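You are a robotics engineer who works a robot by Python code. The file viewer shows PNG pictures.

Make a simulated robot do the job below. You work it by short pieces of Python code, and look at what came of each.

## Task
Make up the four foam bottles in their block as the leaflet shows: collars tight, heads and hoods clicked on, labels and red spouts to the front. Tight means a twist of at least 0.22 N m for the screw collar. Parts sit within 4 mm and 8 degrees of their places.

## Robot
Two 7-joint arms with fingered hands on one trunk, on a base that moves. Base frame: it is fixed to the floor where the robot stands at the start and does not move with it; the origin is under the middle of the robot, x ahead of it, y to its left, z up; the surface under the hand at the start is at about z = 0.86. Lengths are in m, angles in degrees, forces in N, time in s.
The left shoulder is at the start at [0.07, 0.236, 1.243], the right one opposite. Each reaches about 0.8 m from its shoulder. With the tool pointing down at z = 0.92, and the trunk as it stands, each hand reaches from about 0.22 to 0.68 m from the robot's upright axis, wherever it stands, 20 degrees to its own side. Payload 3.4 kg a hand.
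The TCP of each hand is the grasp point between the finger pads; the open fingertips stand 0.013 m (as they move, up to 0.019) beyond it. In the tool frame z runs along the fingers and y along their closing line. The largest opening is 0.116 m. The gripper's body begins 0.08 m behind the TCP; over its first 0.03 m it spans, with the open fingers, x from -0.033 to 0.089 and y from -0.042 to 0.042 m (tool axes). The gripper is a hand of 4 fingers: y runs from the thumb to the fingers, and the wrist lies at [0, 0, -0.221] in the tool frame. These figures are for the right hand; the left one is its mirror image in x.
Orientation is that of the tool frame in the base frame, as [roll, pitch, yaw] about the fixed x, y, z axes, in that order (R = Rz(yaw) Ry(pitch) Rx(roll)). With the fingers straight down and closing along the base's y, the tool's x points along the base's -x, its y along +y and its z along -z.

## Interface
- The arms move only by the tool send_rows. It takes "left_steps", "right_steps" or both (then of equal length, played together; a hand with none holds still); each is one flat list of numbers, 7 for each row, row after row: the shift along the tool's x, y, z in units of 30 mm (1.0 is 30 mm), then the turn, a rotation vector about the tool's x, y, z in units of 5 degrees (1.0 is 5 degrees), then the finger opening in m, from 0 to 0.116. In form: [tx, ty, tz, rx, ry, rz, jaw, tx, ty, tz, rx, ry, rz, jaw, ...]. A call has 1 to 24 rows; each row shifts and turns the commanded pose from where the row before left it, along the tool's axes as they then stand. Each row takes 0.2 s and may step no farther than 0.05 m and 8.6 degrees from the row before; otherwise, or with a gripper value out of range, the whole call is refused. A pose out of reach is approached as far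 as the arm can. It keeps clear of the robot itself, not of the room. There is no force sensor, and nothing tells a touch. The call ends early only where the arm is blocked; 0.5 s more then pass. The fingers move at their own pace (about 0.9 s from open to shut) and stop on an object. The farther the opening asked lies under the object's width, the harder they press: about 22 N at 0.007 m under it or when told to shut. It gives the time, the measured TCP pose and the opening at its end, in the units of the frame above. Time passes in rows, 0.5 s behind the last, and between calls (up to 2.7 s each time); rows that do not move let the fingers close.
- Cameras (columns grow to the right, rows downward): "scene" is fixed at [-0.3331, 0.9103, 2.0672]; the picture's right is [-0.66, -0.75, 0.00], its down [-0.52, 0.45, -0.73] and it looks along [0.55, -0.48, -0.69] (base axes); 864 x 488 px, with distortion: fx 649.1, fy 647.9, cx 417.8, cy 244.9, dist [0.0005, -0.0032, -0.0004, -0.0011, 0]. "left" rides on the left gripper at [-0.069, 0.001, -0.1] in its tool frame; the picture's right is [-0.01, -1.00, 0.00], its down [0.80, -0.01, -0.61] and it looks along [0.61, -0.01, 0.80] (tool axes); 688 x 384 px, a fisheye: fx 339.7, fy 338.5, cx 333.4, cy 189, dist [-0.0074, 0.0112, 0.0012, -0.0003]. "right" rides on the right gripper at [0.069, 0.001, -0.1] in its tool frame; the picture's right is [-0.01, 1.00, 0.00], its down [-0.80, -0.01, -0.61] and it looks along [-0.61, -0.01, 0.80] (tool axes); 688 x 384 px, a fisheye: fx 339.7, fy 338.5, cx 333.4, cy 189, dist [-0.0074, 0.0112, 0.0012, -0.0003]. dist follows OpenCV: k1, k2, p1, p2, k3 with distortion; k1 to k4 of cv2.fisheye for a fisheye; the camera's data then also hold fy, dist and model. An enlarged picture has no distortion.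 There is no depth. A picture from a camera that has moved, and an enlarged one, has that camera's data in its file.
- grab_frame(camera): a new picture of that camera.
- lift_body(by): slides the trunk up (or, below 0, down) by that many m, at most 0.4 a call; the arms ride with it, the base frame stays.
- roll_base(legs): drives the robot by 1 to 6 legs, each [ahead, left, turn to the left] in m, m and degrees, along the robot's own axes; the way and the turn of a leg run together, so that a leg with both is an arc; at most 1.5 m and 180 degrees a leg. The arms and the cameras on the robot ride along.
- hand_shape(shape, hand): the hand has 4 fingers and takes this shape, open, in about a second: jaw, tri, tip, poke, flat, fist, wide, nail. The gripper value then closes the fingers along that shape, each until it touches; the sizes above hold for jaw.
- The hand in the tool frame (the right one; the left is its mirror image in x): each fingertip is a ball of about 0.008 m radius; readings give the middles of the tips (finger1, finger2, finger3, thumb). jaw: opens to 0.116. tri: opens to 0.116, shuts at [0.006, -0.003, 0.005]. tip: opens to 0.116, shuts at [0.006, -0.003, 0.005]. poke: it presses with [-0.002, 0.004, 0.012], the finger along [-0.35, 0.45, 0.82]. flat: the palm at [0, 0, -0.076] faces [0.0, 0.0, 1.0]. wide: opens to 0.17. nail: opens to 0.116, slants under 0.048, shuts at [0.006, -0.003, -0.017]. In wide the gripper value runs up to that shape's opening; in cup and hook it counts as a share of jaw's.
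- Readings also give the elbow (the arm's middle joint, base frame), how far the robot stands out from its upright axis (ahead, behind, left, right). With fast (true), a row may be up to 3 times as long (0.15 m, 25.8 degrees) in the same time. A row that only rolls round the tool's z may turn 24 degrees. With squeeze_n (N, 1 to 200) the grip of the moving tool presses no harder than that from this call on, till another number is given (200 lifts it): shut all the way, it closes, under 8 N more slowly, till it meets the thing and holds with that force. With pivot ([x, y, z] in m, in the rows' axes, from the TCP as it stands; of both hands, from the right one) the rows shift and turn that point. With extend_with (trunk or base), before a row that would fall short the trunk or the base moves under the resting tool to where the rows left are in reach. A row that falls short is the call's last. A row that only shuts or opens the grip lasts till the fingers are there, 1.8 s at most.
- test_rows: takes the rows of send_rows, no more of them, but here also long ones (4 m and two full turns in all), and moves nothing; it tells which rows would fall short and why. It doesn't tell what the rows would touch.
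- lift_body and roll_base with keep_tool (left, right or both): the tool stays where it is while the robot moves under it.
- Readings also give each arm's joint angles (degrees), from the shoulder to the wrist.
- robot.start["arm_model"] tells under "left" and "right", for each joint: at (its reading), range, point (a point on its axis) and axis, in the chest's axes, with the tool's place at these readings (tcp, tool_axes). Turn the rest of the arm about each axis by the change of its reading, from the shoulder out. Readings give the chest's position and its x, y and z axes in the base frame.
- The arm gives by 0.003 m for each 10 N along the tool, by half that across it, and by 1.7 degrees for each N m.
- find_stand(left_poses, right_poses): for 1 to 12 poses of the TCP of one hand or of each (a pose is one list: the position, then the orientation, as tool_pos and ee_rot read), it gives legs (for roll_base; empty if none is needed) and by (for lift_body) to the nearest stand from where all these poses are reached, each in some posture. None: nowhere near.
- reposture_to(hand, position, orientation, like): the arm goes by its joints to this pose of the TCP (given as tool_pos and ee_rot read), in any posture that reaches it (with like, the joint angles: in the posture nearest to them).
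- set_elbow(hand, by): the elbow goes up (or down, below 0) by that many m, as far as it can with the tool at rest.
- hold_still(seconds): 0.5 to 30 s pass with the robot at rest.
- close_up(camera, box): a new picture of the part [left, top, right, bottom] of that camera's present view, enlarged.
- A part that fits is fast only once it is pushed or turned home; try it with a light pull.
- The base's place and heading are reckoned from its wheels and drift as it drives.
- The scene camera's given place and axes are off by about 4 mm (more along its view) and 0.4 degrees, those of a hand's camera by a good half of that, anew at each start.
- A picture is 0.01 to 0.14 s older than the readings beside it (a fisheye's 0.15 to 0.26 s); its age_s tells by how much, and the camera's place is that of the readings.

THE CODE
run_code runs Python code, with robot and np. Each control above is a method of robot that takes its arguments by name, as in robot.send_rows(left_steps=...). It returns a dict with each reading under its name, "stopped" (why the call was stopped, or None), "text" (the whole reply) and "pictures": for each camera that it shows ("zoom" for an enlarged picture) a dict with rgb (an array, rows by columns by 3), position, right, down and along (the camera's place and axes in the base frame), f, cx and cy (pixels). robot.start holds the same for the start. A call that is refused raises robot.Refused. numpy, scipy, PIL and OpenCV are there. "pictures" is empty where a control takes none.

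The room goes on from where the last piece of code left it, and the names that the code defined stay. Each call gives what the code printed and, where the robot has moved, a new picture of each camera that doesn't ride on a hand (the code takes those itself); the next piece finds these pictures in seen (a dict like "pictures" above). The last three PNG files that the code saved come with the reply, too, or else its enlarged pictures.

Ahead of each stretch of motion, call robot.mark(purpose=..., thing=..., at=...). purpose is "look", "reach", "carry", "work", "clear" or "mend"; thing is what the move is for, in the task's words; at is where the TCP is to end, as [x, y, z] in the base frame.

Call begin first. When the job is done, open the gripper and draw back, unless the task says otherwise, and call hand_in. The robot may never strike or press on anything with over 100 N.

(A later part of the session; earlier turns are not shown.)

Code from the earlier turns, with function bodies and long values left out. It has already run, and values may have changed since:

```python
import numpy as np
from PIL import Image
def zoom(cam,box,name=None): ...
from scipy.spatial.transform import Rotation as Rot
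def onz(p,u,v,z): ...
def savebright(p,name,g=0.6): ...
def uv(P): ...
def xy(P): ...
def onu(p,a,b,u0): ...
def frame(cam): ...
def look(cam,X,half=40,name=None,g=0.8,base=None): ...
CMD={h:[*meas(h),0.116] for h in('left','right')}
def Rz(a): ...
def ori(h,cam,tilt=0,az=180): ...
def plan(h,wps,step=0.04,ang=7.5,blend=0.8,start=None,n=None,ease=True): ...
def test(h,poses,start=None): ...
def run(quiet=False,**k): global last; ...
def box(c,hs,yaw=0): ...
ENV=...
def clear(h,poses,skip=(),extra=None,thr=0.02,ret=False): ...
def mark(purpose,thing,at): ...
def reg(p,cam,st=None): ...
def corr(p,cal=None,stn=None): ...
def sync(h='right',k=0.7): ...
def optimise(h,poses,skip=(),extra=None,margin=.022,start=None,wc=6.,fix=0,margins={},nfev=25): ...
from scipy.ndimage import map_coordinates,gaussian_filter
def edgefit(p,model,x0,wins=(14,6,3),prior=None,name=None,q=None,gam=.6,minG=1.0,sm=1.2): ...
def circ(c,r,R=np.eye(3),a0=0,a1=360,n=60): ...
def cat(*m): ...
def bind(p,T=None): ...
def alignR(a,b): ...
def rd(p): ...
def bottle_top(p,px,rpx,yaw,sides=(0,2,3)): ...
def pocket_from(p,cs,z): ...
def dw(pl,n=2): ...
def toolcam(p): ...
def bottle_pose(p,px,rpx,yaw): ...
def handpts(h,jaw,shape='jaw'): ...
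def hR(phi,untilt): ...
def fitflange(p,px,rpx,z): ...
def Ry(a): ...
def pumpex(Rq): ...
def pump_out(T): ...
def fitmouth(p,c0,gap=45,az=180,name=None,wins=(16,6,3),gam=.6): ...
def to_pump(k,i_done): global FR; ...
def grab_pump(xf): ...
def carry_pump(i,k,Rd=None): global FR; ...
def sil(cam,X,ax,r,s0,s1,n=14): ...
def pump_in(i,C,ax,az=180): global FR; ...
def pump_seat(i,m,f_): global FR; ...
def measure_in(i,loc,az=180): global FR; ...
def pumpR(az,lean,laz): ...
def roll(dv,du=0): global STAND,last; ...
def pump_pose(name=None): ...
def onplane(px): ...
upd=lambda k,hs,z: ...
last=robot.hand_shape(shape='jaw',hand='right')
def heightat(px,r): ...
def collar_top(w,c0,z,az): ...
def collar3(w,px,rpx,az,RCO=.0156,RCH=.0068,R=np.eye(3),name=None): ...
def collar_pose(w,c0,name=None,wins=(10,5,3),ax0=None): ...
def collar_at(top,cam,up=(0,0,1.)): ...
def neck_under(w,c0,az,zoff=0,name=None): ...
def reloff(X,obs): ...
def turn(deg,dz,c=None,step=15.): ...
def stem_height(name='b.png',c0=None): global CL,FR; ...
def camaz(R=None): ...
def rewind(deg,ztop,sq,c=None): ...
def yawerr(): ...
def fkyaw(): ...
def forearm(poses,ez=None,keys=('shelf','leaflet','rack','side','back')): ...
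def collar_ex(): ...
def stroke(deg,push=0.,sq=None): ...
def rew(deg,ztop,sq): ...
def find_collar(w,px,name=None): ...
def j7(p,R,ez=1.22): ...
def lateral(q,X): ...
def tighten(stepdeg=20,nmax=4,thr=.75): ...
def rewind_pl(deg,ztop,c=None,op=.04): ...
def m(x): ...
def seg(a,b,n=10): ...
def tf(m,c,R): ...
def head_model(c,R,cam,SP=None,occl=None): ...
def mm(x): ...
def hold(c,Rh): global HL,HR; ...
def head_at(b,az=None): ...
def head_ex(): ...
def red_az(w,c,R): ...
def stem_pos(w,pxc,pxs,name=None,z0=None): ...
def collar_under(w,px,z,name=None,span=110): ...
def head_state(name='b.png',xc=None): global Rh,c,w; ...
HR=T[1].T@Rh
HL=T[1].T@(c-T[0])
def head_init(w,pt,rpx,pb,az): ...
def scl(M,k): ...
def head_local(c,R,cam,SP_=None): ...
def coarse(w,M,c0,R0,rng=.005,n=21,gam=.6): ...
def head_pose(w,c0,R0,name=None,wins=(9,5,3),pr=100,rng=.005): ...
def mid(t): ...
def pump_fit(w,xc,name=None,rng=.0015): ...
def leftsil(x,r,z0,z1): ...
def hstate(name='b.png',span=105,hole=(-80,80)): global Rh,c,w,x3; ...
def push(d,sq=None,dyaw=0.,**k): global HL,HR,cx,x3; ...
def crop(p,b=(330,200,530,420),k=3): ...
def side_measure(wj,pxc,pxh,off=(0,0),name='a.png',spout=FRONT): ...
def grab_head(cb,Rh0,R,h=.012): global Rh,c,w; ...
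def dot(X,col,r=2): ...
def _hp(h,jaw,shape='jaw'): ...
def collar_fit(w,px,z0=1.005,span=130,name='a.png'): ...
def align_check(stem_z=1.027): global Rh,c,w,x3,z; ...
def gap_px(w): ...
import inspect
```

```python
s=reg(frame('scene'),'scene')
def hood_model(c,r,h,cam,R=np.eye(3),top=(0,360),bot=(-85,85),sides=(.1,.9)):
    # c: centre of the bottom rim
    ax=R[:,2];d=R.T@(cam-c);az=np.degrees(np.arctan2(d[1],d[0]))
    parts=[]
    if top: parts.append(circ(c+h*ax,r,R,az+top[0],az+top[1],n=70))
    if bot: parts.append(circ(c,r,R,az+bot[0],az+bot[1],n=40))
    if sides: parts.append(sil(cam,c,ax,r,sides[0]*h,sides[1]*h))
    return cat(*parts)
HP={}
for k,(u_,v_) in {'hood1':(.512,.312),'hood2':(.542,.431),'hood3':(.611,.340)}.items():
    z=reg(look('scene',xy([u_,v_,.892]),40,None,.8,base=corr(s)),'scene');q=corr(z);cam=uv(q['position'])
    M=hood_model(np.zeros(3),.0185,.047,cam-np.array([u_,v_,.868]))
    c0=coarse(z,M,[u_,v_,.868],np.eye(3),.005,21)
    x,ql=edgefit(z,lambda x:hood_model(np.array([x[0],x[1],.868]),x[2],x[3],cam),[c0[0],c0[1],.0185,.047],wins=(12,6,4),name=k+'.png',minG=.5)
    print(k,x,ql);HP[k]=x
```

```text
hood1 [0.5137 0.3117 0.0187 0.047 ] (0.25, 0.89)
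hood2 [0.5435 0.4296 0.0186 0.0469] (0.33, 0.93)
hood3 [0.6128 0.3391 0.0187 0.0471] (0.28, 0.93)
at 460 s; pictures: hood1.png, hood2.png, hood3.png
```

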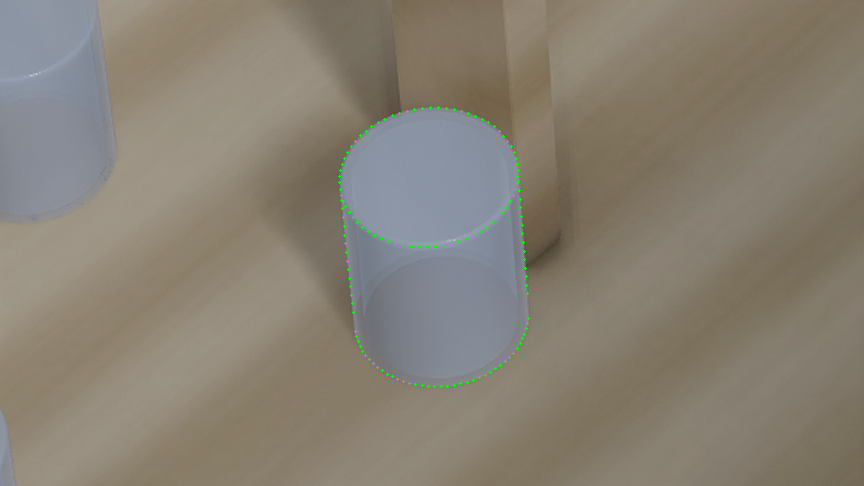

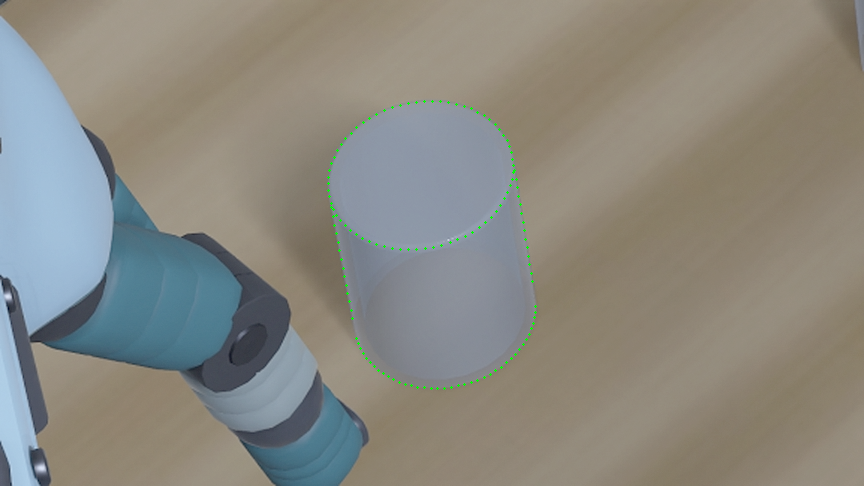

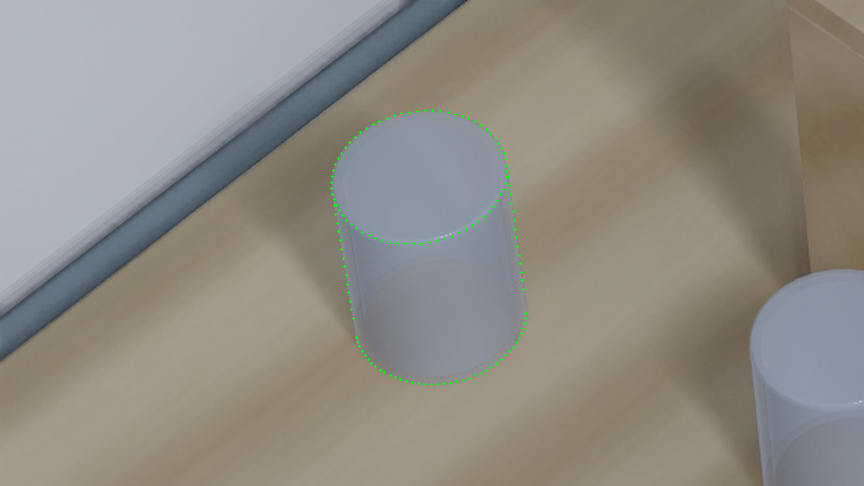

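```python
zr=reg(look('scene',xy([.52,.29,.93]),55,'a.png',.8,base=corr(s)),'scene');qr=corr(zr)
```

```text
at 460 s; pictures: a.png
```

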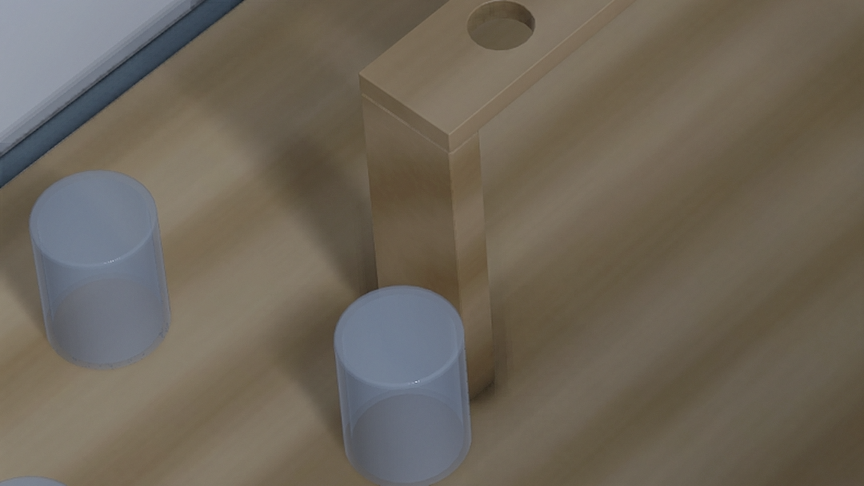

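```python
b=uv(onz(qr,494,383,.868));print('leg foot corner (-u,-v)',b, uv(onz(qr,470,401,.868)))
for zt in (.98,.985,.989,1.0):
    print(zt,uv(onz(qr,448,135,zt)),uv(onz(qr,360,73,zt)),uv(onz(qr,501,24,zt)))
print(onu(qr,448,135,b[0]),onu(qr,479,130,b[0]))
```

```text
leg foot corner (-u,-v) [0.5086 0.2802 0.868 ] [0.5093 0.2897 0.868 ]
0.98 [0.5138 0.2862 0.98  ] [0.5492 0.2857 0.98  ] [0.532  0.2456 0.98  ]
0.985 [0.5105 0.2892 0.985 ] [0.5457 0.2888 0.985 ] [0.5286 0.2488 0.985 ]
0.989 [0.5079 0.2916 0.989 ] [0.543  0.2912 0.989 ] [0.5259 0.2513 0.989 ]
1.0 [0.5007 0.2982 1.    ] [0.5354 0.2978 1.    ] [0.5185 0.2584 1.    ]
[0.5086 0.2909 0.9879] [0.5086 0.279  0.9798]
at 460 s; pictures: none, as the robot has not moved
```

```python
RHO,HHO=.0187,.047
BOT={0:np.array([.5907,-.2568]),1:np.array([.5093,-.2305]),2:np.array([.430,-.202]),3:np.array([.350,-.175])}
ENV['top0']=box([.5905,-.257,1.028],[.009,.009,.011])
ENV['legL']=box([.526,.286,.925],[.018,.006,.06]);ENV['rack']=box([.526,.131,.984],[.019,.161,.005])
for k in HP: ENV[k]=box([HP[k][0],HP[k][1],.8915],[.017,.017,.0235])
own=lambda i:('coll%d'%i,'in%d'%i,'top%d'%i)
for az in(-40,-20,-10,0,10,20,30):
    ps=[(np.array([*BOT[0],z_]),ori('right',az),.022) for z_ in(1.085,1.06,1.03)]
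    print(az,end=' ');clear('right',ps,skip=own(0),thr=.035)
T=CMD['right'];R0=T[1];xh=R0[:,0]
p0=T[0]+[0,0,-.005]
rel=[(T[0]+[0,0,-.003],R0,0.),(p0,R0,0.),(p0,R0,.036)]
Rp=ori('right',10)
pl=plan('right',[(p0-.022*xh+[0,0,.012],R0,.036,.015),([.50,-.283,1.072],ori('right',35),.04),([.41,-.20,1.085],ori('right',22),.05),([.35,-.10,1.05],ori('right',12),.055),([.343,-.086,.965],Rp,.055,.03)],start=rel[-1])
clear('right',pl,thr=.03)
pl=optimise('right',pl,start=rel[-1],fix=2,margin=.02);clear('right',pl[2:],thr=.03)
forearm(pl,ez=1.13,keys=('shelf','side','top0','top1','top2','top3'))
print(test('right',rel+pl))
```

```text
-40 clear: {'shelf': (0.015, 0, [-0.019, -0.034, -0.072]), 'back': (0.0318, 0, [0.075, 0.0, -0.103]), 'pinkN': (0.0212, 2, [-0.019, 0.019, 0.005])}
-20 clear: {'shelf': (0.0147, 0, [-0.019, -0.034, -0.072]), 'back': (0.0188, 0, [0.075, 0.0, -0.103]), 'pinkN': (0.0205, 2, [-0.019, 0.019, 0.005])}
-10 clear: {'shelf': (0.0163, 0, [-0.019, -0.034, -0.072]), 'back': (0.0154, 0, [0.075, 0.0, -0.103]), 'pinkN': (0.0208, 2, [-0.019, -0.019, 0.005])}
0 clear: {'shelf': (0.019, 0, [-0.019, -0.034, -0.072]), 'back': (0.0143, 0, [0.075, 0.0, -0.103]), 'pinkN': (0.0211, 2, [-0.019, -0.019, 0.005])}
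10 clear: {'shelf': (0.0163, 0, [0.019, -0.034, -0.072]), 'back': (0.0154, 0, [0.075, 0.0, -0.103]), 'pinkN': (0.0216, 2, [-0.019, -0.019, 0.005])}
20 clear: {'shelf': (0.0147, 0, [0.019, -0.034, -0.072]), 'back': (0.0188, 0, [0.075, 0.0, -0.103]), 'pinkN': (0.0219, 2, [-0.019, -0.019, 0.005]), 'top1': (0.0341, 2, [-0.019, -0.033, -0.02])}
30 clear: {'shelf': (0.0104, 1, [0.075, 0.0, -0.103]), 'back': (0.0243, 0, [0.075, 0.0, -0.103]), 'pinkN': (0.0219, 2, [-0.019, -0.019, 0.005]), 'top1': (0.0304, 2, [-0.019, -0.033, -0.02])}
clear: {'shelf': (0.0221, 4, [0.075, 0.0, -0.103]), 'side': (0.0221, 2, [-0.019, 0.049, -0.045]), 'pinkN': (0.0284, 0, [0.019, -0.026, 0.005]), 'green': (0.0068, 13, [-0.019, 0.039, -0.008]), 'greenN': (0.0106, 13, [-0.019, 0.051, -0.045]), 'in3': (0.0158, 12, [-0.019, 0.051, -0.045]), 'in1': (0.0244, 2, [0.019, -0.027, 0.005]), 'in0': (0.0076, 0, [0.019, -0.026, 0.005]), 'coll0': (0.0198, 0, [0.019, 0.026, 0.005]), 'coll3': (0.0084, 13, [-0.019, 0.051, -0.045]), 'top3': (0.0069, 9, [-0.019, 0.035, 0.005]), 'top2': (0.0237, 7, [0.019, 0.034, 0.005]), 'top1': (0.0139, 2, [0.019, -0.027, 0.005]), 'top0': (0.0053, 0, [0.019, -0.026, 0.005])}
max step 0.041 4.1 rows 14
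clear: {'shelf': (0.02, 2, [0.075, 0.0, -0.103]), 'side': (0.0205, 0, [-0.019, 0.049, -0.045]), 'green': (0.0068, 11, [-0.019, 0.039, -0.008]), 'greenN': (0.0106, 11, [-0.019, 0.051, -0.045]), 'in3': (0.0184, 11, [-0.019, 0.051, -0.045]), 'in1': (0.0291, 0, [0.019, -0.027, 0.005]), 'coll3': (0.0084, 11, [-0.019, 0.051, -0.045]), 'top3': (0.0159, 11, [-0.019, 0.051, -0.045]), 'top1': (0.0186, 0, [0.019, -0.027, 0.005]), 'top0': (0.0265, 0, [0.019, 0.027, 0.005])}
forearm {'shelf': (0.03, 0), 'side': (0.035, 2), 'top0': (0.167, 0), 'top1': (0.142, 0), 'top2': (0.112, 3), 'top3': (0.067, 3)} 
 qmin [ -24.   28.    4.   46.   -2. -129.   16.] qmax [  64.   64.   19.  137.   80. -103.  117.] end [ -24.   64.   19.  136.   69. -103.  114.]
every row is in reach
right fingertips at the last pose, as now bent (base frame): [[0.375, -0.045, 0.96], [0.336, -0.049, 0.962], [0.333, -0.039, 0.962], [0.366, -0.018, 0.961]]
at 460 s; pictures: scene
```

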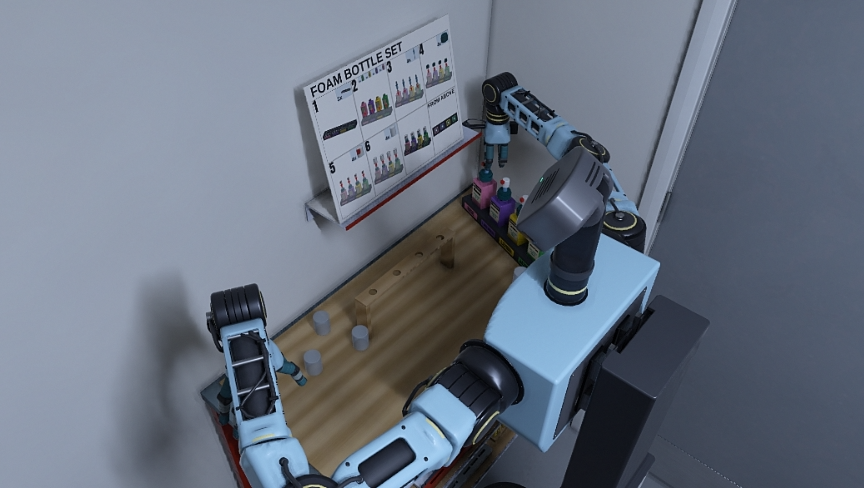

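```python
for az in(50,60,70,80,90,100,110):
    ps=[(np.array([.343,-.086,z_]),ori('right',az),.05) for z_ in(.98,.94,.90)]
    print(az,end=' ');clear('right',ps,skip=('hood4','table'),thr=.03)
Rp=ori('right',72)
pl=plan('right',[(p0-.024*xh+[0,0,.012],R0,.036,.015),([.50,-.283,1.075],ori('right',42),.04),([.42,-.20,1.09],ori('right',52),.045),([.36,-.085,1.06],ori('right',66),.05),([.346,-.078,.975],Rp,.05,.03)],start=rel[-1])
pl=optimise('right',pl,start=rel[-1],fix=2,margin=.02);clear('right',pl[2:],thr=.03)
forearm(pl,ez=1.13,keys=('shelf','side','top0','top1','top2','top3'))
print(test('right',rel+pl))
for p in pl: print(p[0].round(3),round(camaz(p[1])))
```

```text
50 clear: {'block': (0.0016, 2, [-0.019, 0.037, -0.008]), 'green': (0.0102, 2, [-0.019, 0.05, -0.045]), 'greenN': (0.0209, 1, [-0.019, 0.05, -0.045]), 'in3': (0.0265, 0, [-0.019, 0.05, -0.045]), 'coll3': (0.0212, 1, [-0.019, 0.05, -0.045]), 'top3': (0.0221, 0, [-0.019, 0.05, -0.045])}
60 clear: {'block': (0.0069, 2, [-0.019, 0.037, -0.008]), 'green': (0.0178, 2, [-0.019, 0.05, -0.045]), 'greenN': (0.0271, 2, [-0.046, 0.0, -0.098]), 'coll3': (0.0287, 1, [-0.019, 0.05, -0.045]), 'top3': (0.0299, 0, [-0.019, 0.05, -0.045])}
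70 clear: {'block': (0.0129, 2, [-0.019, 0.037, -0.008]), 'green': (0.0219, 2, [-0.046, 0.0, -0.098]), 'greenN': (0.021, 2, [-0.046, 0.0, -0.098]), 'coll3': (0.0231, 2, [-0.046, 0.0, -0.098])}
80 clear: {'block': (0.0135, 2, [-0.019, -0.033, 0.005]), 'green': (0.0202, 2, [-0.046, 0.0, -0.098]), 'greenN': (0.0173, 2, [-0.046, 0.0, -0.098]), 'in3': (0.0295, 2, [-0.046, 0.0, -0.098]), 'coll3': (0.0188, 2, [-0.046, 0.0, -0.098]), 'top3': (0.0262, 1, [-0.046, 0.0, -0.098])}
90 clear: {'block': (0.007, 2, [-0.019, -0.033, 0.005]), 'green': (0.021, 2, [-0.046, 0.0, -0.098]), 'greenN': (0.017, 2, [-0.046, 0.0, -0.098]), 'in3': (0.0281, 2, [-0.046, 0.0, -0.098]), 'coll3': (0.0177, 2, [-0.046, 0.0, -0.098]), 'top3': (0.025, 1, [-0.046, 0.0, -0.098])}
100 clear: {'block': (0.0007, 2, [-0.019, -0.037, -0.008]), 'green': (0.0228, 2, [-0.046, 0.0, -0.098]), 'greenN': (0.0201, 2, [-0.046, 0.0, -0.098]), 'in3': (0.0288, 2, [-0.046, 0.0, -0.098]), 'coll3': (0.0203, 2, [-0.046, 0.0, -0.098]), 'top3': (0.0257, 1, [-0.046, 0.0, -0.098])}
110 clear: {'block': (-0.0048, 2, [-0.019, -0.037, -0.008]), 'green': (0.021, 2, [-0.019, -0.036, -0.072]), 'greenN': (0.0246, 2, [-0.046, 0.0, -0.098]), 'coll3': (0.0248, 2, [-0.046, 0.0, -0.098]), 'top3': (0.0278, 1, [-0.046, 0.0, -0.098])}
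max step 0.039 4.1 rows 14
clear: {'shelf': (0.02, 2, [0.075, 0.0, -0.103]), 'side': (0.0199, 0, [-0.019, 0.049, -0.045]), 'in1': (0.0291, 0, [0.019, -0.027, 0.005]), 'top1': (0.0187, 0, [0.019, -0.027, 0.005]), 'top0': (0.0255, 0, [0.019, 0.027, 0.005])}
forearm {'shelf': (0.03, 0), 'side': (0.034, 2), 'top0': (0.167, 0), 'top1': (0.142, 0), 'top2': (0.11, 3), 'top3': (0.066, 3)} 
 qmin [ -19.   28.    5.   46.   -2. -129.   11.] qmax [  64.   65.   20.  137.   80. -104.   61.] end [ -19.   64.   16.  137.   70. -104.   54.]
every row is in reach
right fingertips at the last pose, as now bent (base frame): [[0.371, -0.014, 0.97], [0.356, -0.05, 0.972], [0.345, -0.048, 0.972], [0.342, -0.009, 0.971]]
[ 0.571 -0.274  1.038] 41
[ 0.56  -0.282  1.045] 41
[ 0.538 -0.287  1.06 ] 41
[ 0.507 -0.282  1.076] 42
[ 0.479 -0.26   1.084] 45
[ 0.452 -0.233  1.089] 48
[ 0.427 -0.204  1.091] 52
[ 0.407 -0.171  1.085] 56
[ 0.389 -0.137  1.076] 60
[ 0.371 -0.104  1.066] 64
[ 0.359 -0.086  1.047] 67
[ 0.354 -0.082  1.018] 69
[ 0.349 -0.079  0.99 ] 71
[ 0.346 -0.078  0.975] 72
at 460 s; pictures: scene
```

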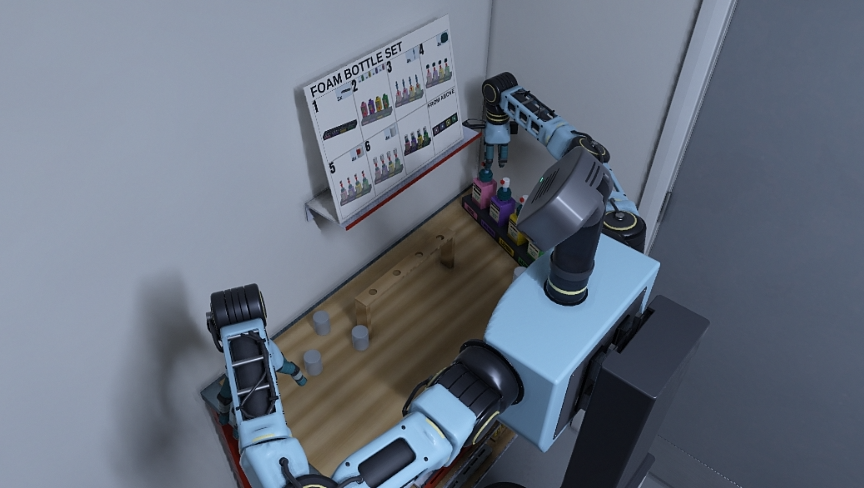

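```python
mark('clear','head on rose bottle',p0)
run(right=rel,quiet=True)
mark('reach','hood',[.343,-.086,.901])
run(right=dw(pl,2))
FR=frame('right');savebright(FR,'a.png',.7)
s=reg(frame('scene'),'scene')
zz=reg(look('scene',xy([.54,-.24,1.0]),50,'b.png',.7,base=corr(s)),'scene')
```

```text
right t 465.9 pos [ 0.348  -0.0798  0.9736] err mm [ 2.  -1.8 -1.4] rot err [ 0.03 -0.22 -0.01] open 0.05 
  q [58.6, 96.3, -70.3, 136.0, 83.7, -79.4, 58.5] elbow [ 0.1   -0.253  1.255] chest z 1.2435 stopped None
at 466 s; pictures: scene, a.png, b.png
```

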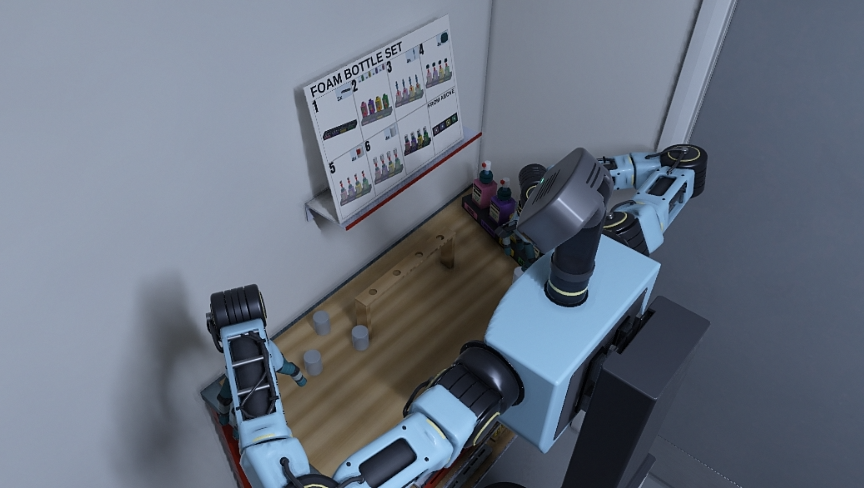

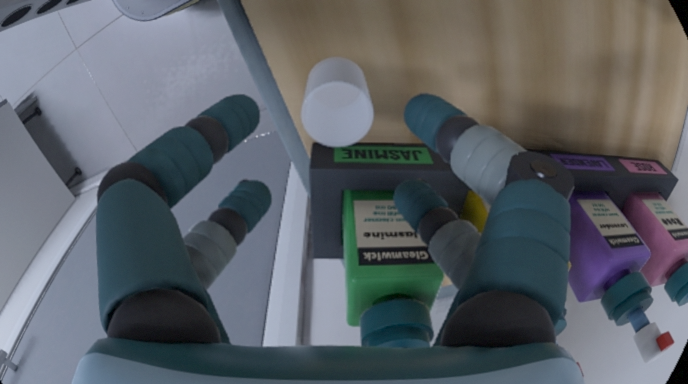

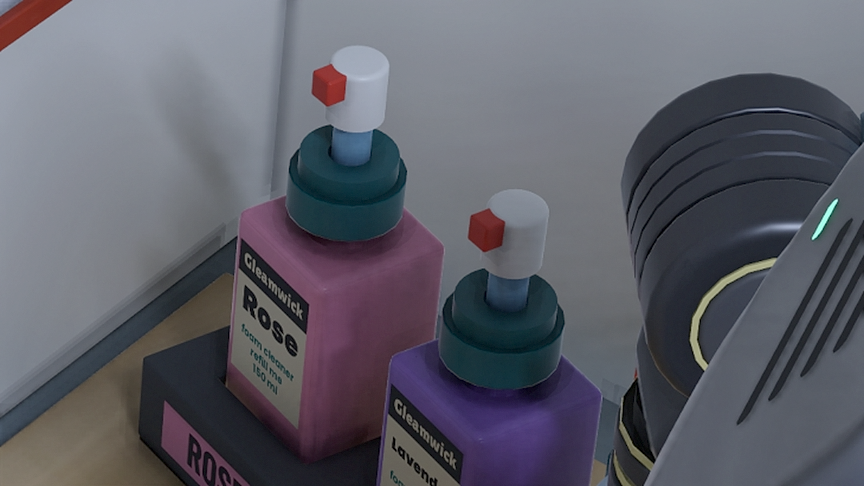

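```python
side_measure(zz,(350,160),None,name='c.png');side_measure(zz,(507,305),None,name='c.png')
sync(k=0.)
w=bind(zoom('right',[268,35,408,175]));q=corr(w);cam=uv(q['position'])
c0=uv(onz(q,344,385,.915));print(c0)
M=hood_model(np.zeros(3),RHO,HHO,cam-[c0[0],c0[1],.868])
c0=coarse(w,M,[c0[0],c0[1],.868],np.eye(3),.004,17)
x,ql=edgefit(w,lambda x:hood_model(np.array(x),RHO,HHO,cam),c0,wins=(14,8,4),name='a.png',minG=.5);print(x,ql)
x2,ql=edgefit(w,lambda x:hood_model(np.array(x[:3]),x[3],x[4],cam),[*x,RHO,HHO],wins=(6,4),name='a.png',minG=.5,prior=lambda x:np.array([(x[2]-.8695)*1e4]));print(x2,ql)
```

```text
collar [ 0.5756 -0.2397  1.0196] (0.24, 0.83)
head free [ 0.5743 -0.2384  1.0355] (0.39, 0.86) [-1.3811  1.3671 15.8726]
coaxial: head over collar [-0.34 -0.22 14.49]
red iou 0.83 az 72.2
collar [ 0.4968 -0.2128  1.0186] (0.33, 0.69)
head free [ 0.4925 -0.2063  1.039 ] (0.28, 0.95) [-4.3516  6.4926 20.3904]
coaxial: head over collar [-0.32 -0.19 14.41]
red iou 0.81 az 70.7
[ 0.348  -0.0828  0.915 ]
[ 0.3461 -0.0862  0.8691] (1.14, 0.56)
[ 0.3461 -0.0864  0.8695  0.019   0.0457] (1.01, 0.62)
at 466 s; pictures: c.png, b.png, a.png
```

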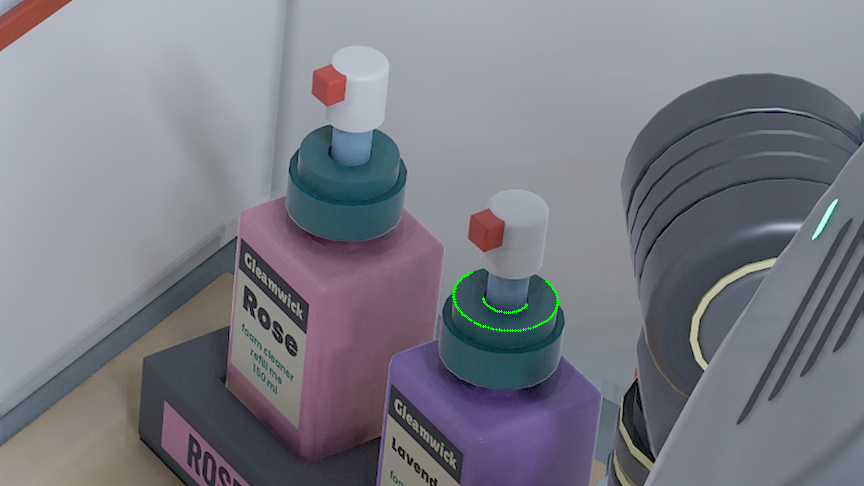

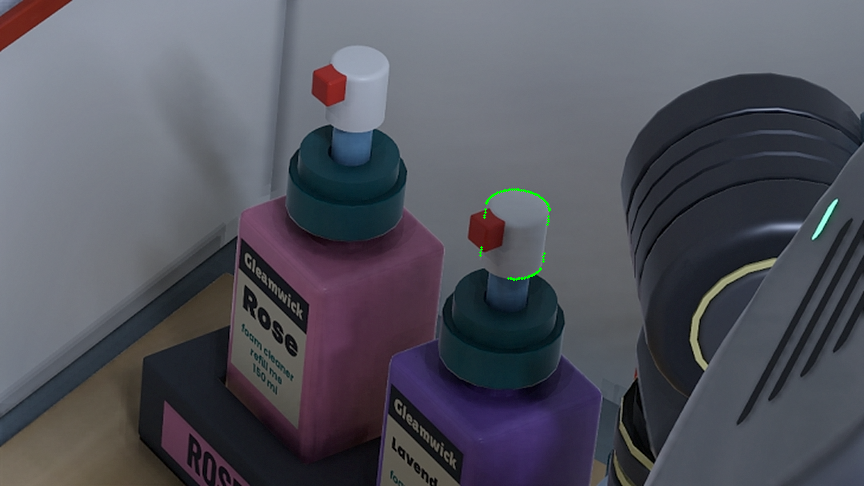

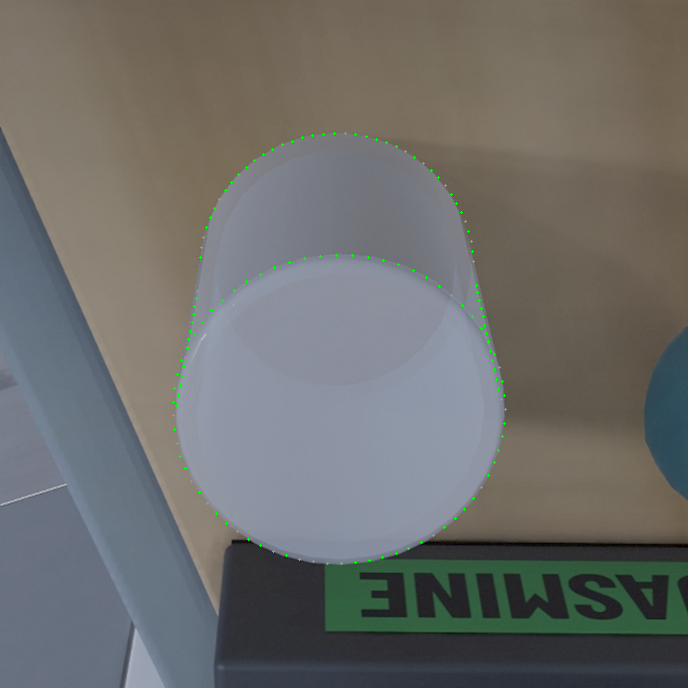

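```python
def enh(p,name,box=None,k=1):
    im=np.asarray(p['rgb'],float);im=np.stack([gaussian_filter(im[...,i],1.) for i in range(3)],-1)
    if box: im=im[box[1]:box[3],box[0]:box[2]]
    lo,hi=np.percentile(im,[1,99.5]);o=(np.clip((im-lo)/(hi-lo),0,1)*255).astype('uint8')
    Image.fromarray(o).resize((o.shape[1]*k,o.shape[0]*k),Image.BICUBIC).save(name)
enh(w,'a.png',(160,110,520,540),2)
xb,ql=edgefit(w,lambda y:circ([y[0],y[1],x[2]],y[2],a0=72-70,a1=72+70),[x[0],x[1],.0165],wins=(5,3),minG=.3);print('inner near',xb,ql)
xb,ql=edgefit(w,lambda y:cat(circ([y[0],y[1],x[2]],y[2],a0=72-60,a1=72+60),circ([y[0],y[1],x[2]],y[2],a0=252-50,a1=252+50)),[x[0],x[1],.0165],wins=(8,5,3),minG=.2,name='b.png');print('inner',xb,ql)
```

```text
inner near [ 0.3461 -0.0862  0.0164] (0.26, 0.95)
inner [ 0.3461 -0.0862  0.0165] (0.25, 0.99)
at 466 s; pictures: a.png, b.png
```

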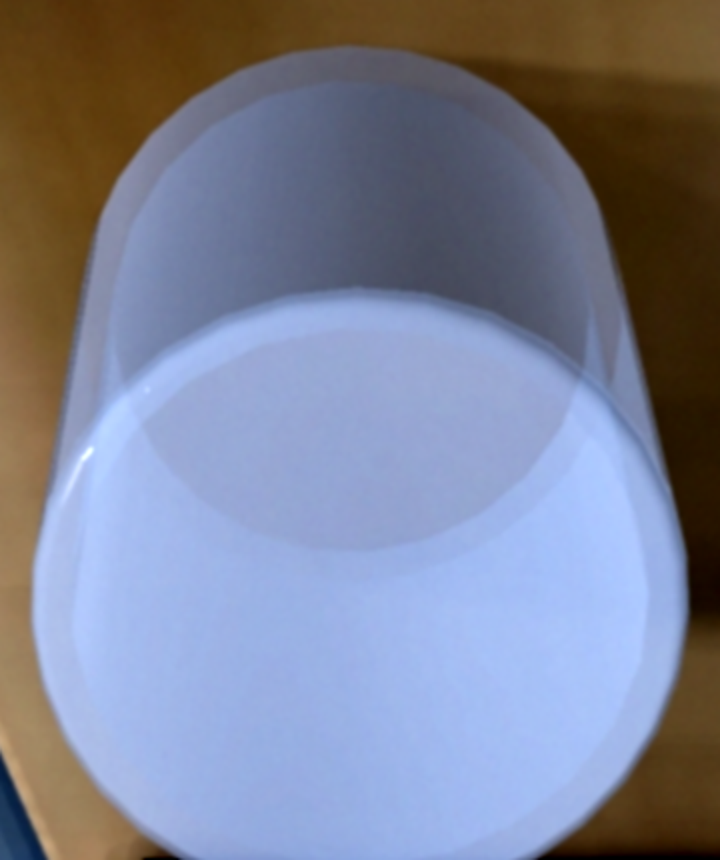

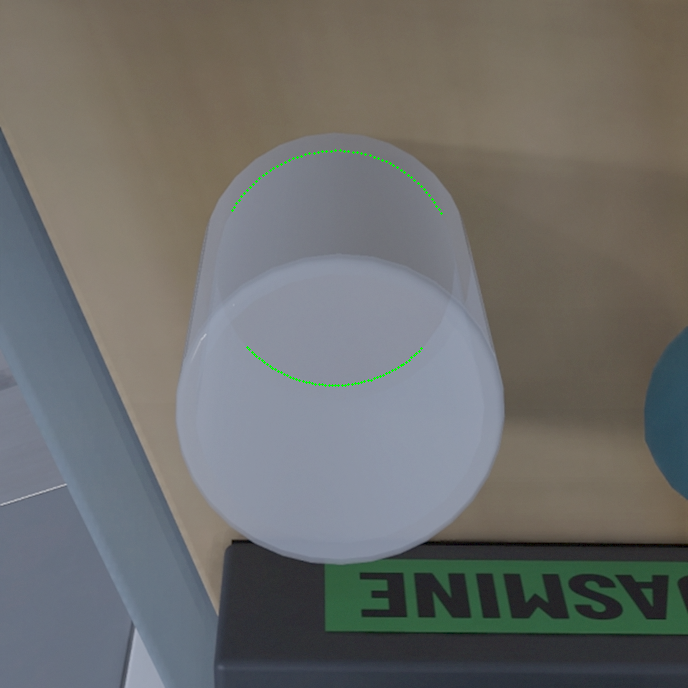

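```python
RHO,RHI,HS=.019,.0165,.0457
def hood_ex():
    b=HL;ax=HR[:,2];return np.array([[*(b+ax*s_+HR@[.011*np.cos(a),.011*np.sin(a),0]),.008] for s_ in(.006,.024,.04) for a in np.radians(np.arange(0,360,45))])
cb=np.array([.3461,-.0862,.8692])
pg=cb+[0,0,.033]-Rp@[.0006,.0007,0]
pl=plan('right',[(pg+[0,0,.04],Rp,.05,.025),(pg,Rp,.046,.02)])
clear('right',pl,skip=('hood4',),thr=.025)
run(right=dw(pl,1))
run(right=[(pg,Rp,0.)],squeeze_n=12)
c=cb.copy();Rh=np.eye(3);hold(c,Rh)
w=bind(zoom('right',[244,10,424,190]));savebright(w,'a.png',.7);print(last['right_fingertips'])
```

```text
clear: {'table': (0.0202, 4, [-0.019, -0.031, 0.005]), 'block': (0.0148, 4, [-0.019, 0.036, -0.008]), 'green': (0.0227, 4, [-0.046, 0.0, -0.098]), 'greenN': (0.0191, 4, [-0.046, 0.0, -0.098]), 'coll3': (0.0208, 4, [-0.046, 0.0, -0.098])}
right t 467.5 pos [ 0.3467 -0.0875  0.9033] err mm [ 1.5 -1.   1.1] rot err [-0.06 -0.19 -0.01] open 0.0466 
  q [50.8, 92.6, -76.8, 130.8, 73.4, -69.3, 59.0] elbow [ 0.116 -0.252  1.239] chest z 1.2435 stopped None
right t 469.4 pos [ 0.3465 -0.0873  0.9032] err mm [ 1.2 -0.7  1. ] rot err [-0.06 -0.19 -0.01] open 0.0163 
  q [50.8, 92.6, -76.8, 130.9, 73.3, -69.3, 59.1] elbow [ 0.116 -0.252  1.239] chest z 1.2434 stopped None
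[[0.0188, 0.0134, 0.0045], [-0.0185, 0.0116, 0.0037], [-0.0188, -0.0151, 0.0039], [0.0193, -0.0131, 0.0031]]
at 469 s; pictures: scene, a.png
```

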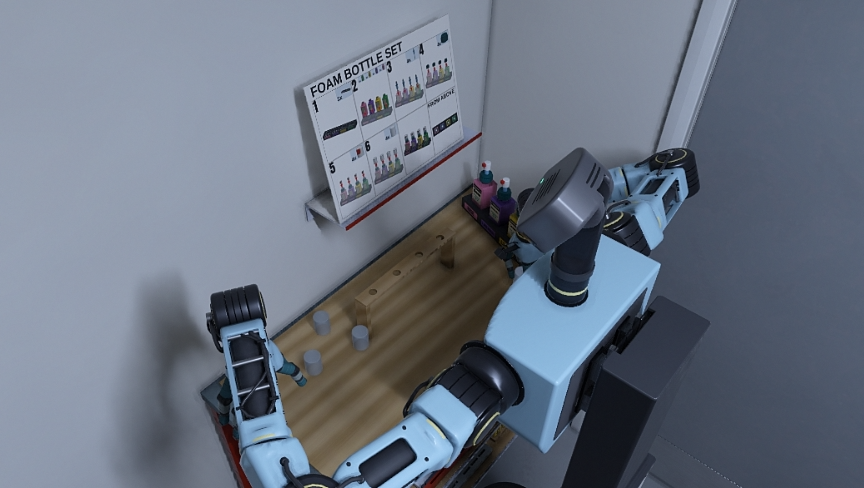

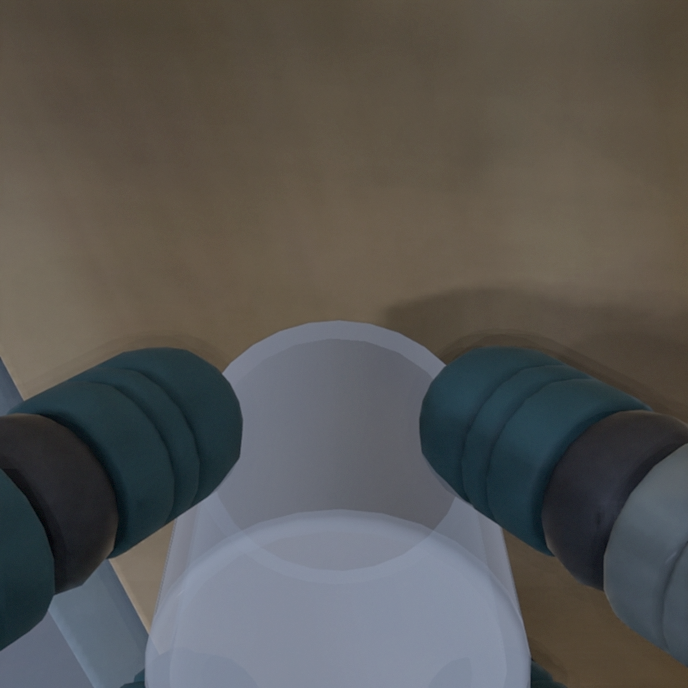

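```python
def hood_local(c0,R0,cam,near=33,far=40,topa=(-180,180),sides=None):
    d=R0.T@(cam-c0);az=np.degrees(np.arctan2(d[1],d[0]));o=np.zeros(3)
    P=[circ(o,RHO,a0=az-near,a1=az+near,n=30),circ([0,0,HS],RHO,a0=az+topa[0],a1=az+topa[1],n=90)]
    if far: P.append(circ(o,RHI,a0=az+180-far,a1=az+180+far,n=24))
    if sides: P.append(sil(d,o,np.array([0,0,1.]),RHO,*sides,n=10))
    return cat(*P)
def hood_pose(w,c0,R0,name='a.png',rng=.002,wins=(7,4,3),pr=30,**k):
    cam=uv(corr(w)['position']);M=hood_local(c0,R0,cam,**k);c1=coarse(w,M,c0,R0,rng,13)
    RR=lambda x:Rot.from_rotvec([x[3]*20,x[4]*20,0]).as_matrix()@R0
    x,ql=edgefit(w,lambda x:tf(M,np.array(x[:3]),RR(x)),[*c1,0,0],wins=wins,name=name,minG=.3,prior=lambda x:np.array([x[3],x[4]])*20*pr)
    c,R=x[:3],RR(x);T=CMD['right']
    print('hood bottom',c,'tilt deg',np.degrees(R[:2,2]).round(2),ql,'in tool',T[1].T@(c-T[0]),'top',T[1].T@(c+R[:,2]*HS-T[0]));return c,R
HB=[234,65,434,265]
w=bind(zoom('right',HB));c,Rh=hood_pose(w,c,Rh)
```

```text
hood bottom [ 0.3454 -0.0867  0.8686] tilt deg [ 0.22 -0.39] (1.11, 0.63) in tool [-0.0001  0.0002  0.0336] top [-0.0003  0.0005 -0.0121]
at 469 s; pictures: a.png
```

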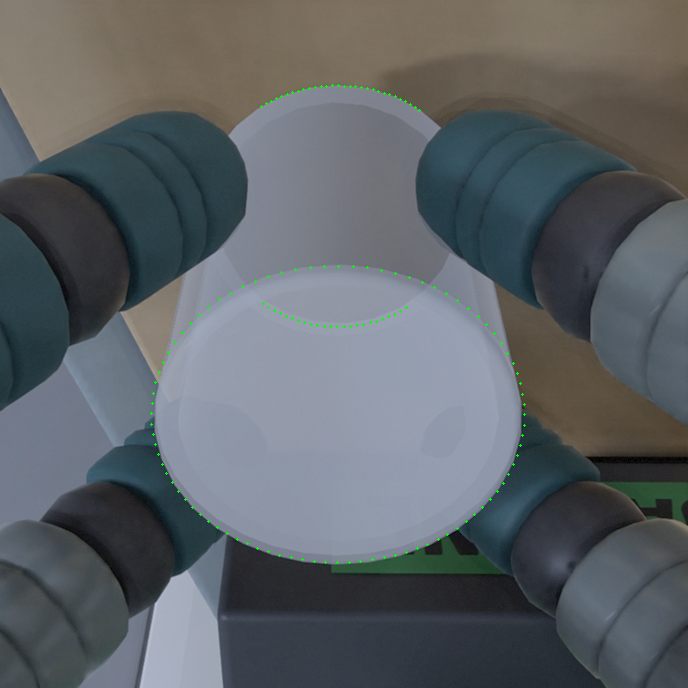

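```python
c=np.array([c[0],c[1],.869]);Rh=np.eye(3);hold(c,Rh)
def hood_at(b,az):
    # hood upright with its bottom at b, hand camera at azimuth az
    R=Rz(az)@np.array([[1,0,0],[0,-1,0],[0,0,-1.]]);A=alignR(R@HR[:,2],np.array([0,0,1.]));R=A@R
    return np.array(b)-R@HL,R
ENV.pop('hood4',None)
pe,Re=hood_at([*BOT[0],1.047],12)
T=CMD['right']
pl=plan('right',[(T[0]+[.002,.005,.04],Rp,0.,.025),([.365,-.08,1.05],ori('right',66),0.),([.42,-.17,1.105],ori('right',45),0.),([.51,-.255,1.10],ori('right',18),0.),(pe+[-.012,-.002,.008],Re,0.,.03),(pe,Re,0.,.015)])
ex=hood_ex()
pl=optimise('right',pl,extra=ex,fix=2,margin=.02,margins={'top0':.006,'in0':.006,'back':.015,'shelf':.017});clear('right',pl[1:],extra=ex,thr=.03)
forearm(pl,ez=1.22,keys=('shelf','side','leaflet','top0','top1','top2','top3'))
print(test('right',pl))
for p in pl: print(p[0].round(3),round(camaz(p[1])),end='; ')
```

```text
max step 0.038 7.1 rows 16
clear: {'shelf': (0.0167, 9, [0.075, 0.0, -0.103]), 'back': (0.0159, 14, [0.075, 0.0, -0.103]), 'block': (0.0294, 0, [-0.011, 0.004, 0.027]), 'in0': (0.017, 14, [-0.011, 0.004, 0.027]), 'top1': (0.0273, 11, [-0.004, -0.01, 0.027]), 'top0': (0.006, 14, [0.003, 0.011, 0.027])}
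forearm {'shelf': (0.065, 15), 'side': (0.052, 12), 'leaflet': (0.035, 15), 'top0': (0.21, 15), 'top1': (0.175, 0), 'top2': (0.113, 0), 'top3': (0.081, 0)} 
 qmin [ 124.   94. -228.   34.   27. -110.   56.] qmax [ 257.  144. -137.  134.   92.  -75.   71.] end [ 257.  144. -198.   34.   27. -110.   56.]
every row is in reach
right fingertips at the last pose, as now bent (base frame): [[0.644, -0.179, 1.077], [0.607, -0.191, 1.078], [0.598, -0.165, 1.077], [0.635, -0.155, 1.078]]
[ 0.346 -0.085  0.914] 72; [ 0.348 -0.082  0.939] 72; [ 0.352 -0.081  0.972] 70; [ 0.358 -0.081  1.01 ] 68; [ 0.366 -0.086  1.045] 65; [ 0.38  -0.107  1.068] 60; [ 0.397 -0.136  1.086] 53; [ 0.415 -0.165  1.102] 46; [ 0.436 -0.19   1.107] 39; [ 0.46  -0.213  1.106] 32; [ 0.483 -0.235  1.105] 25; [ 0.508 -0.253  1.102] 19; [ 0.536 -0.259  1.098] 15; [ 0.564 -0.26   1.092] 13; [ 0.584 -0.259  1.085] 12; [ 0.591 -0.257  1.08 ] 12;
at 469 s; pictures: scene
```

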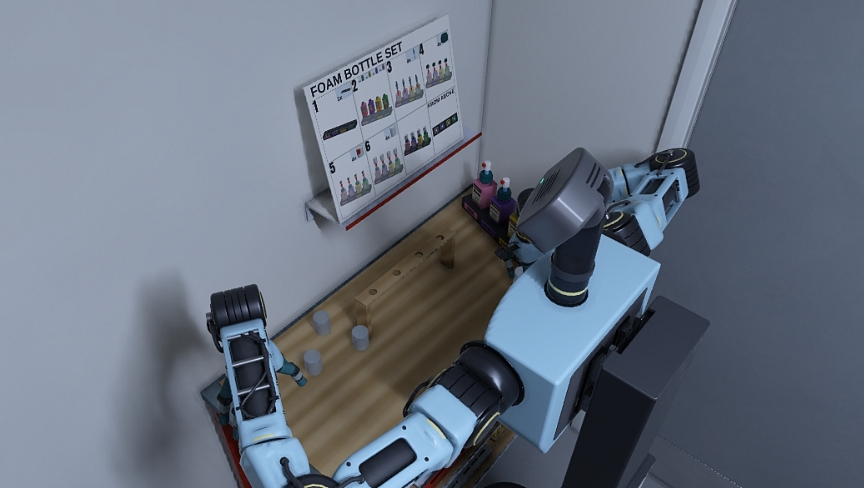

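```python
pl=plan('right',[(T[0]+[.002,.005,.04],Rp,0.,.025),([.36,-.085,1.05],ori('right',66),0.),([.405,-.185,1.105],ori('right',42),0.),([.495,-.272,1.102],ori('right',15),0.),(pe+[-.015,-.004,.009],Re,0.,.03),(pe,Re,0.,.015)])
clear('right',pl[1:],extra=ex,thr=.03)
t_=test('right',pl);print(t_[:60])
assert t_.startswith('every')
mark('carry','hood to rose bottle',pe)
run(right=dw(pl,2))
T=CMD['right'];w=bind(zoom('right',HB));c,Rh=hood_pose(w,T[0]+T[1]@HL,T[1]@HR)
w2=bind(zoom('right',[259,5,409,155]));savebright(w2,'b.png',.6)
s=reg(frame('scene'),'scene');zz=reg(look('scene',xy([*BOT[0],1.035]),40,'c.png',.7,base=corr(s)),'scene')
```

```text
clear: {'shelf': (0.0181, 15, [0.019, -0.034, -0.072]), 'back': (0.0159, 15, [0.075, 0.0, -0.103]), 'block': (0.0291, 0, [-0.011, 0.004, 0.027]), 'in0': (0.017, 15, [-0.011, 0.004, 0.027]), 'top3': (0.0217, 5, [-0.01, -0.005, 0.027]), 'top2': (0.0291, 6, [0.003, 0.011, 0.027]), 'top1': (0.0298, 12, [-0.004, -0.01, 0.027]), 'top0': (0.006, 15, [0.003, 0.011, 0.027])}
every row is in reach
right fingertips at the last pose, as 
right t 473.4 pos [ 0.5914 -0.2592  1.0804] err mm [ 0.6 -2.6  0.2] rot err [ 0.08  0.12 -0.31] open 0.0159 
  q [87.5, 46.3, -63.1, 35.1, 68.1, -102.6, 63.6] elbow [ 0.307 -0.162  1.247] chest z 1.2435 stopped None
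hood bottom [ 0.5909 -0.2561  1.048 ] tilt deg [-0.59  0.36] (1.02, 0.62) in tool [ 0.0003 -0.0005  0.0322] top [-0.0001 -0.0008 -0.0135]
at 473 s; pictures: scene, a.png, b.png, c.png
```

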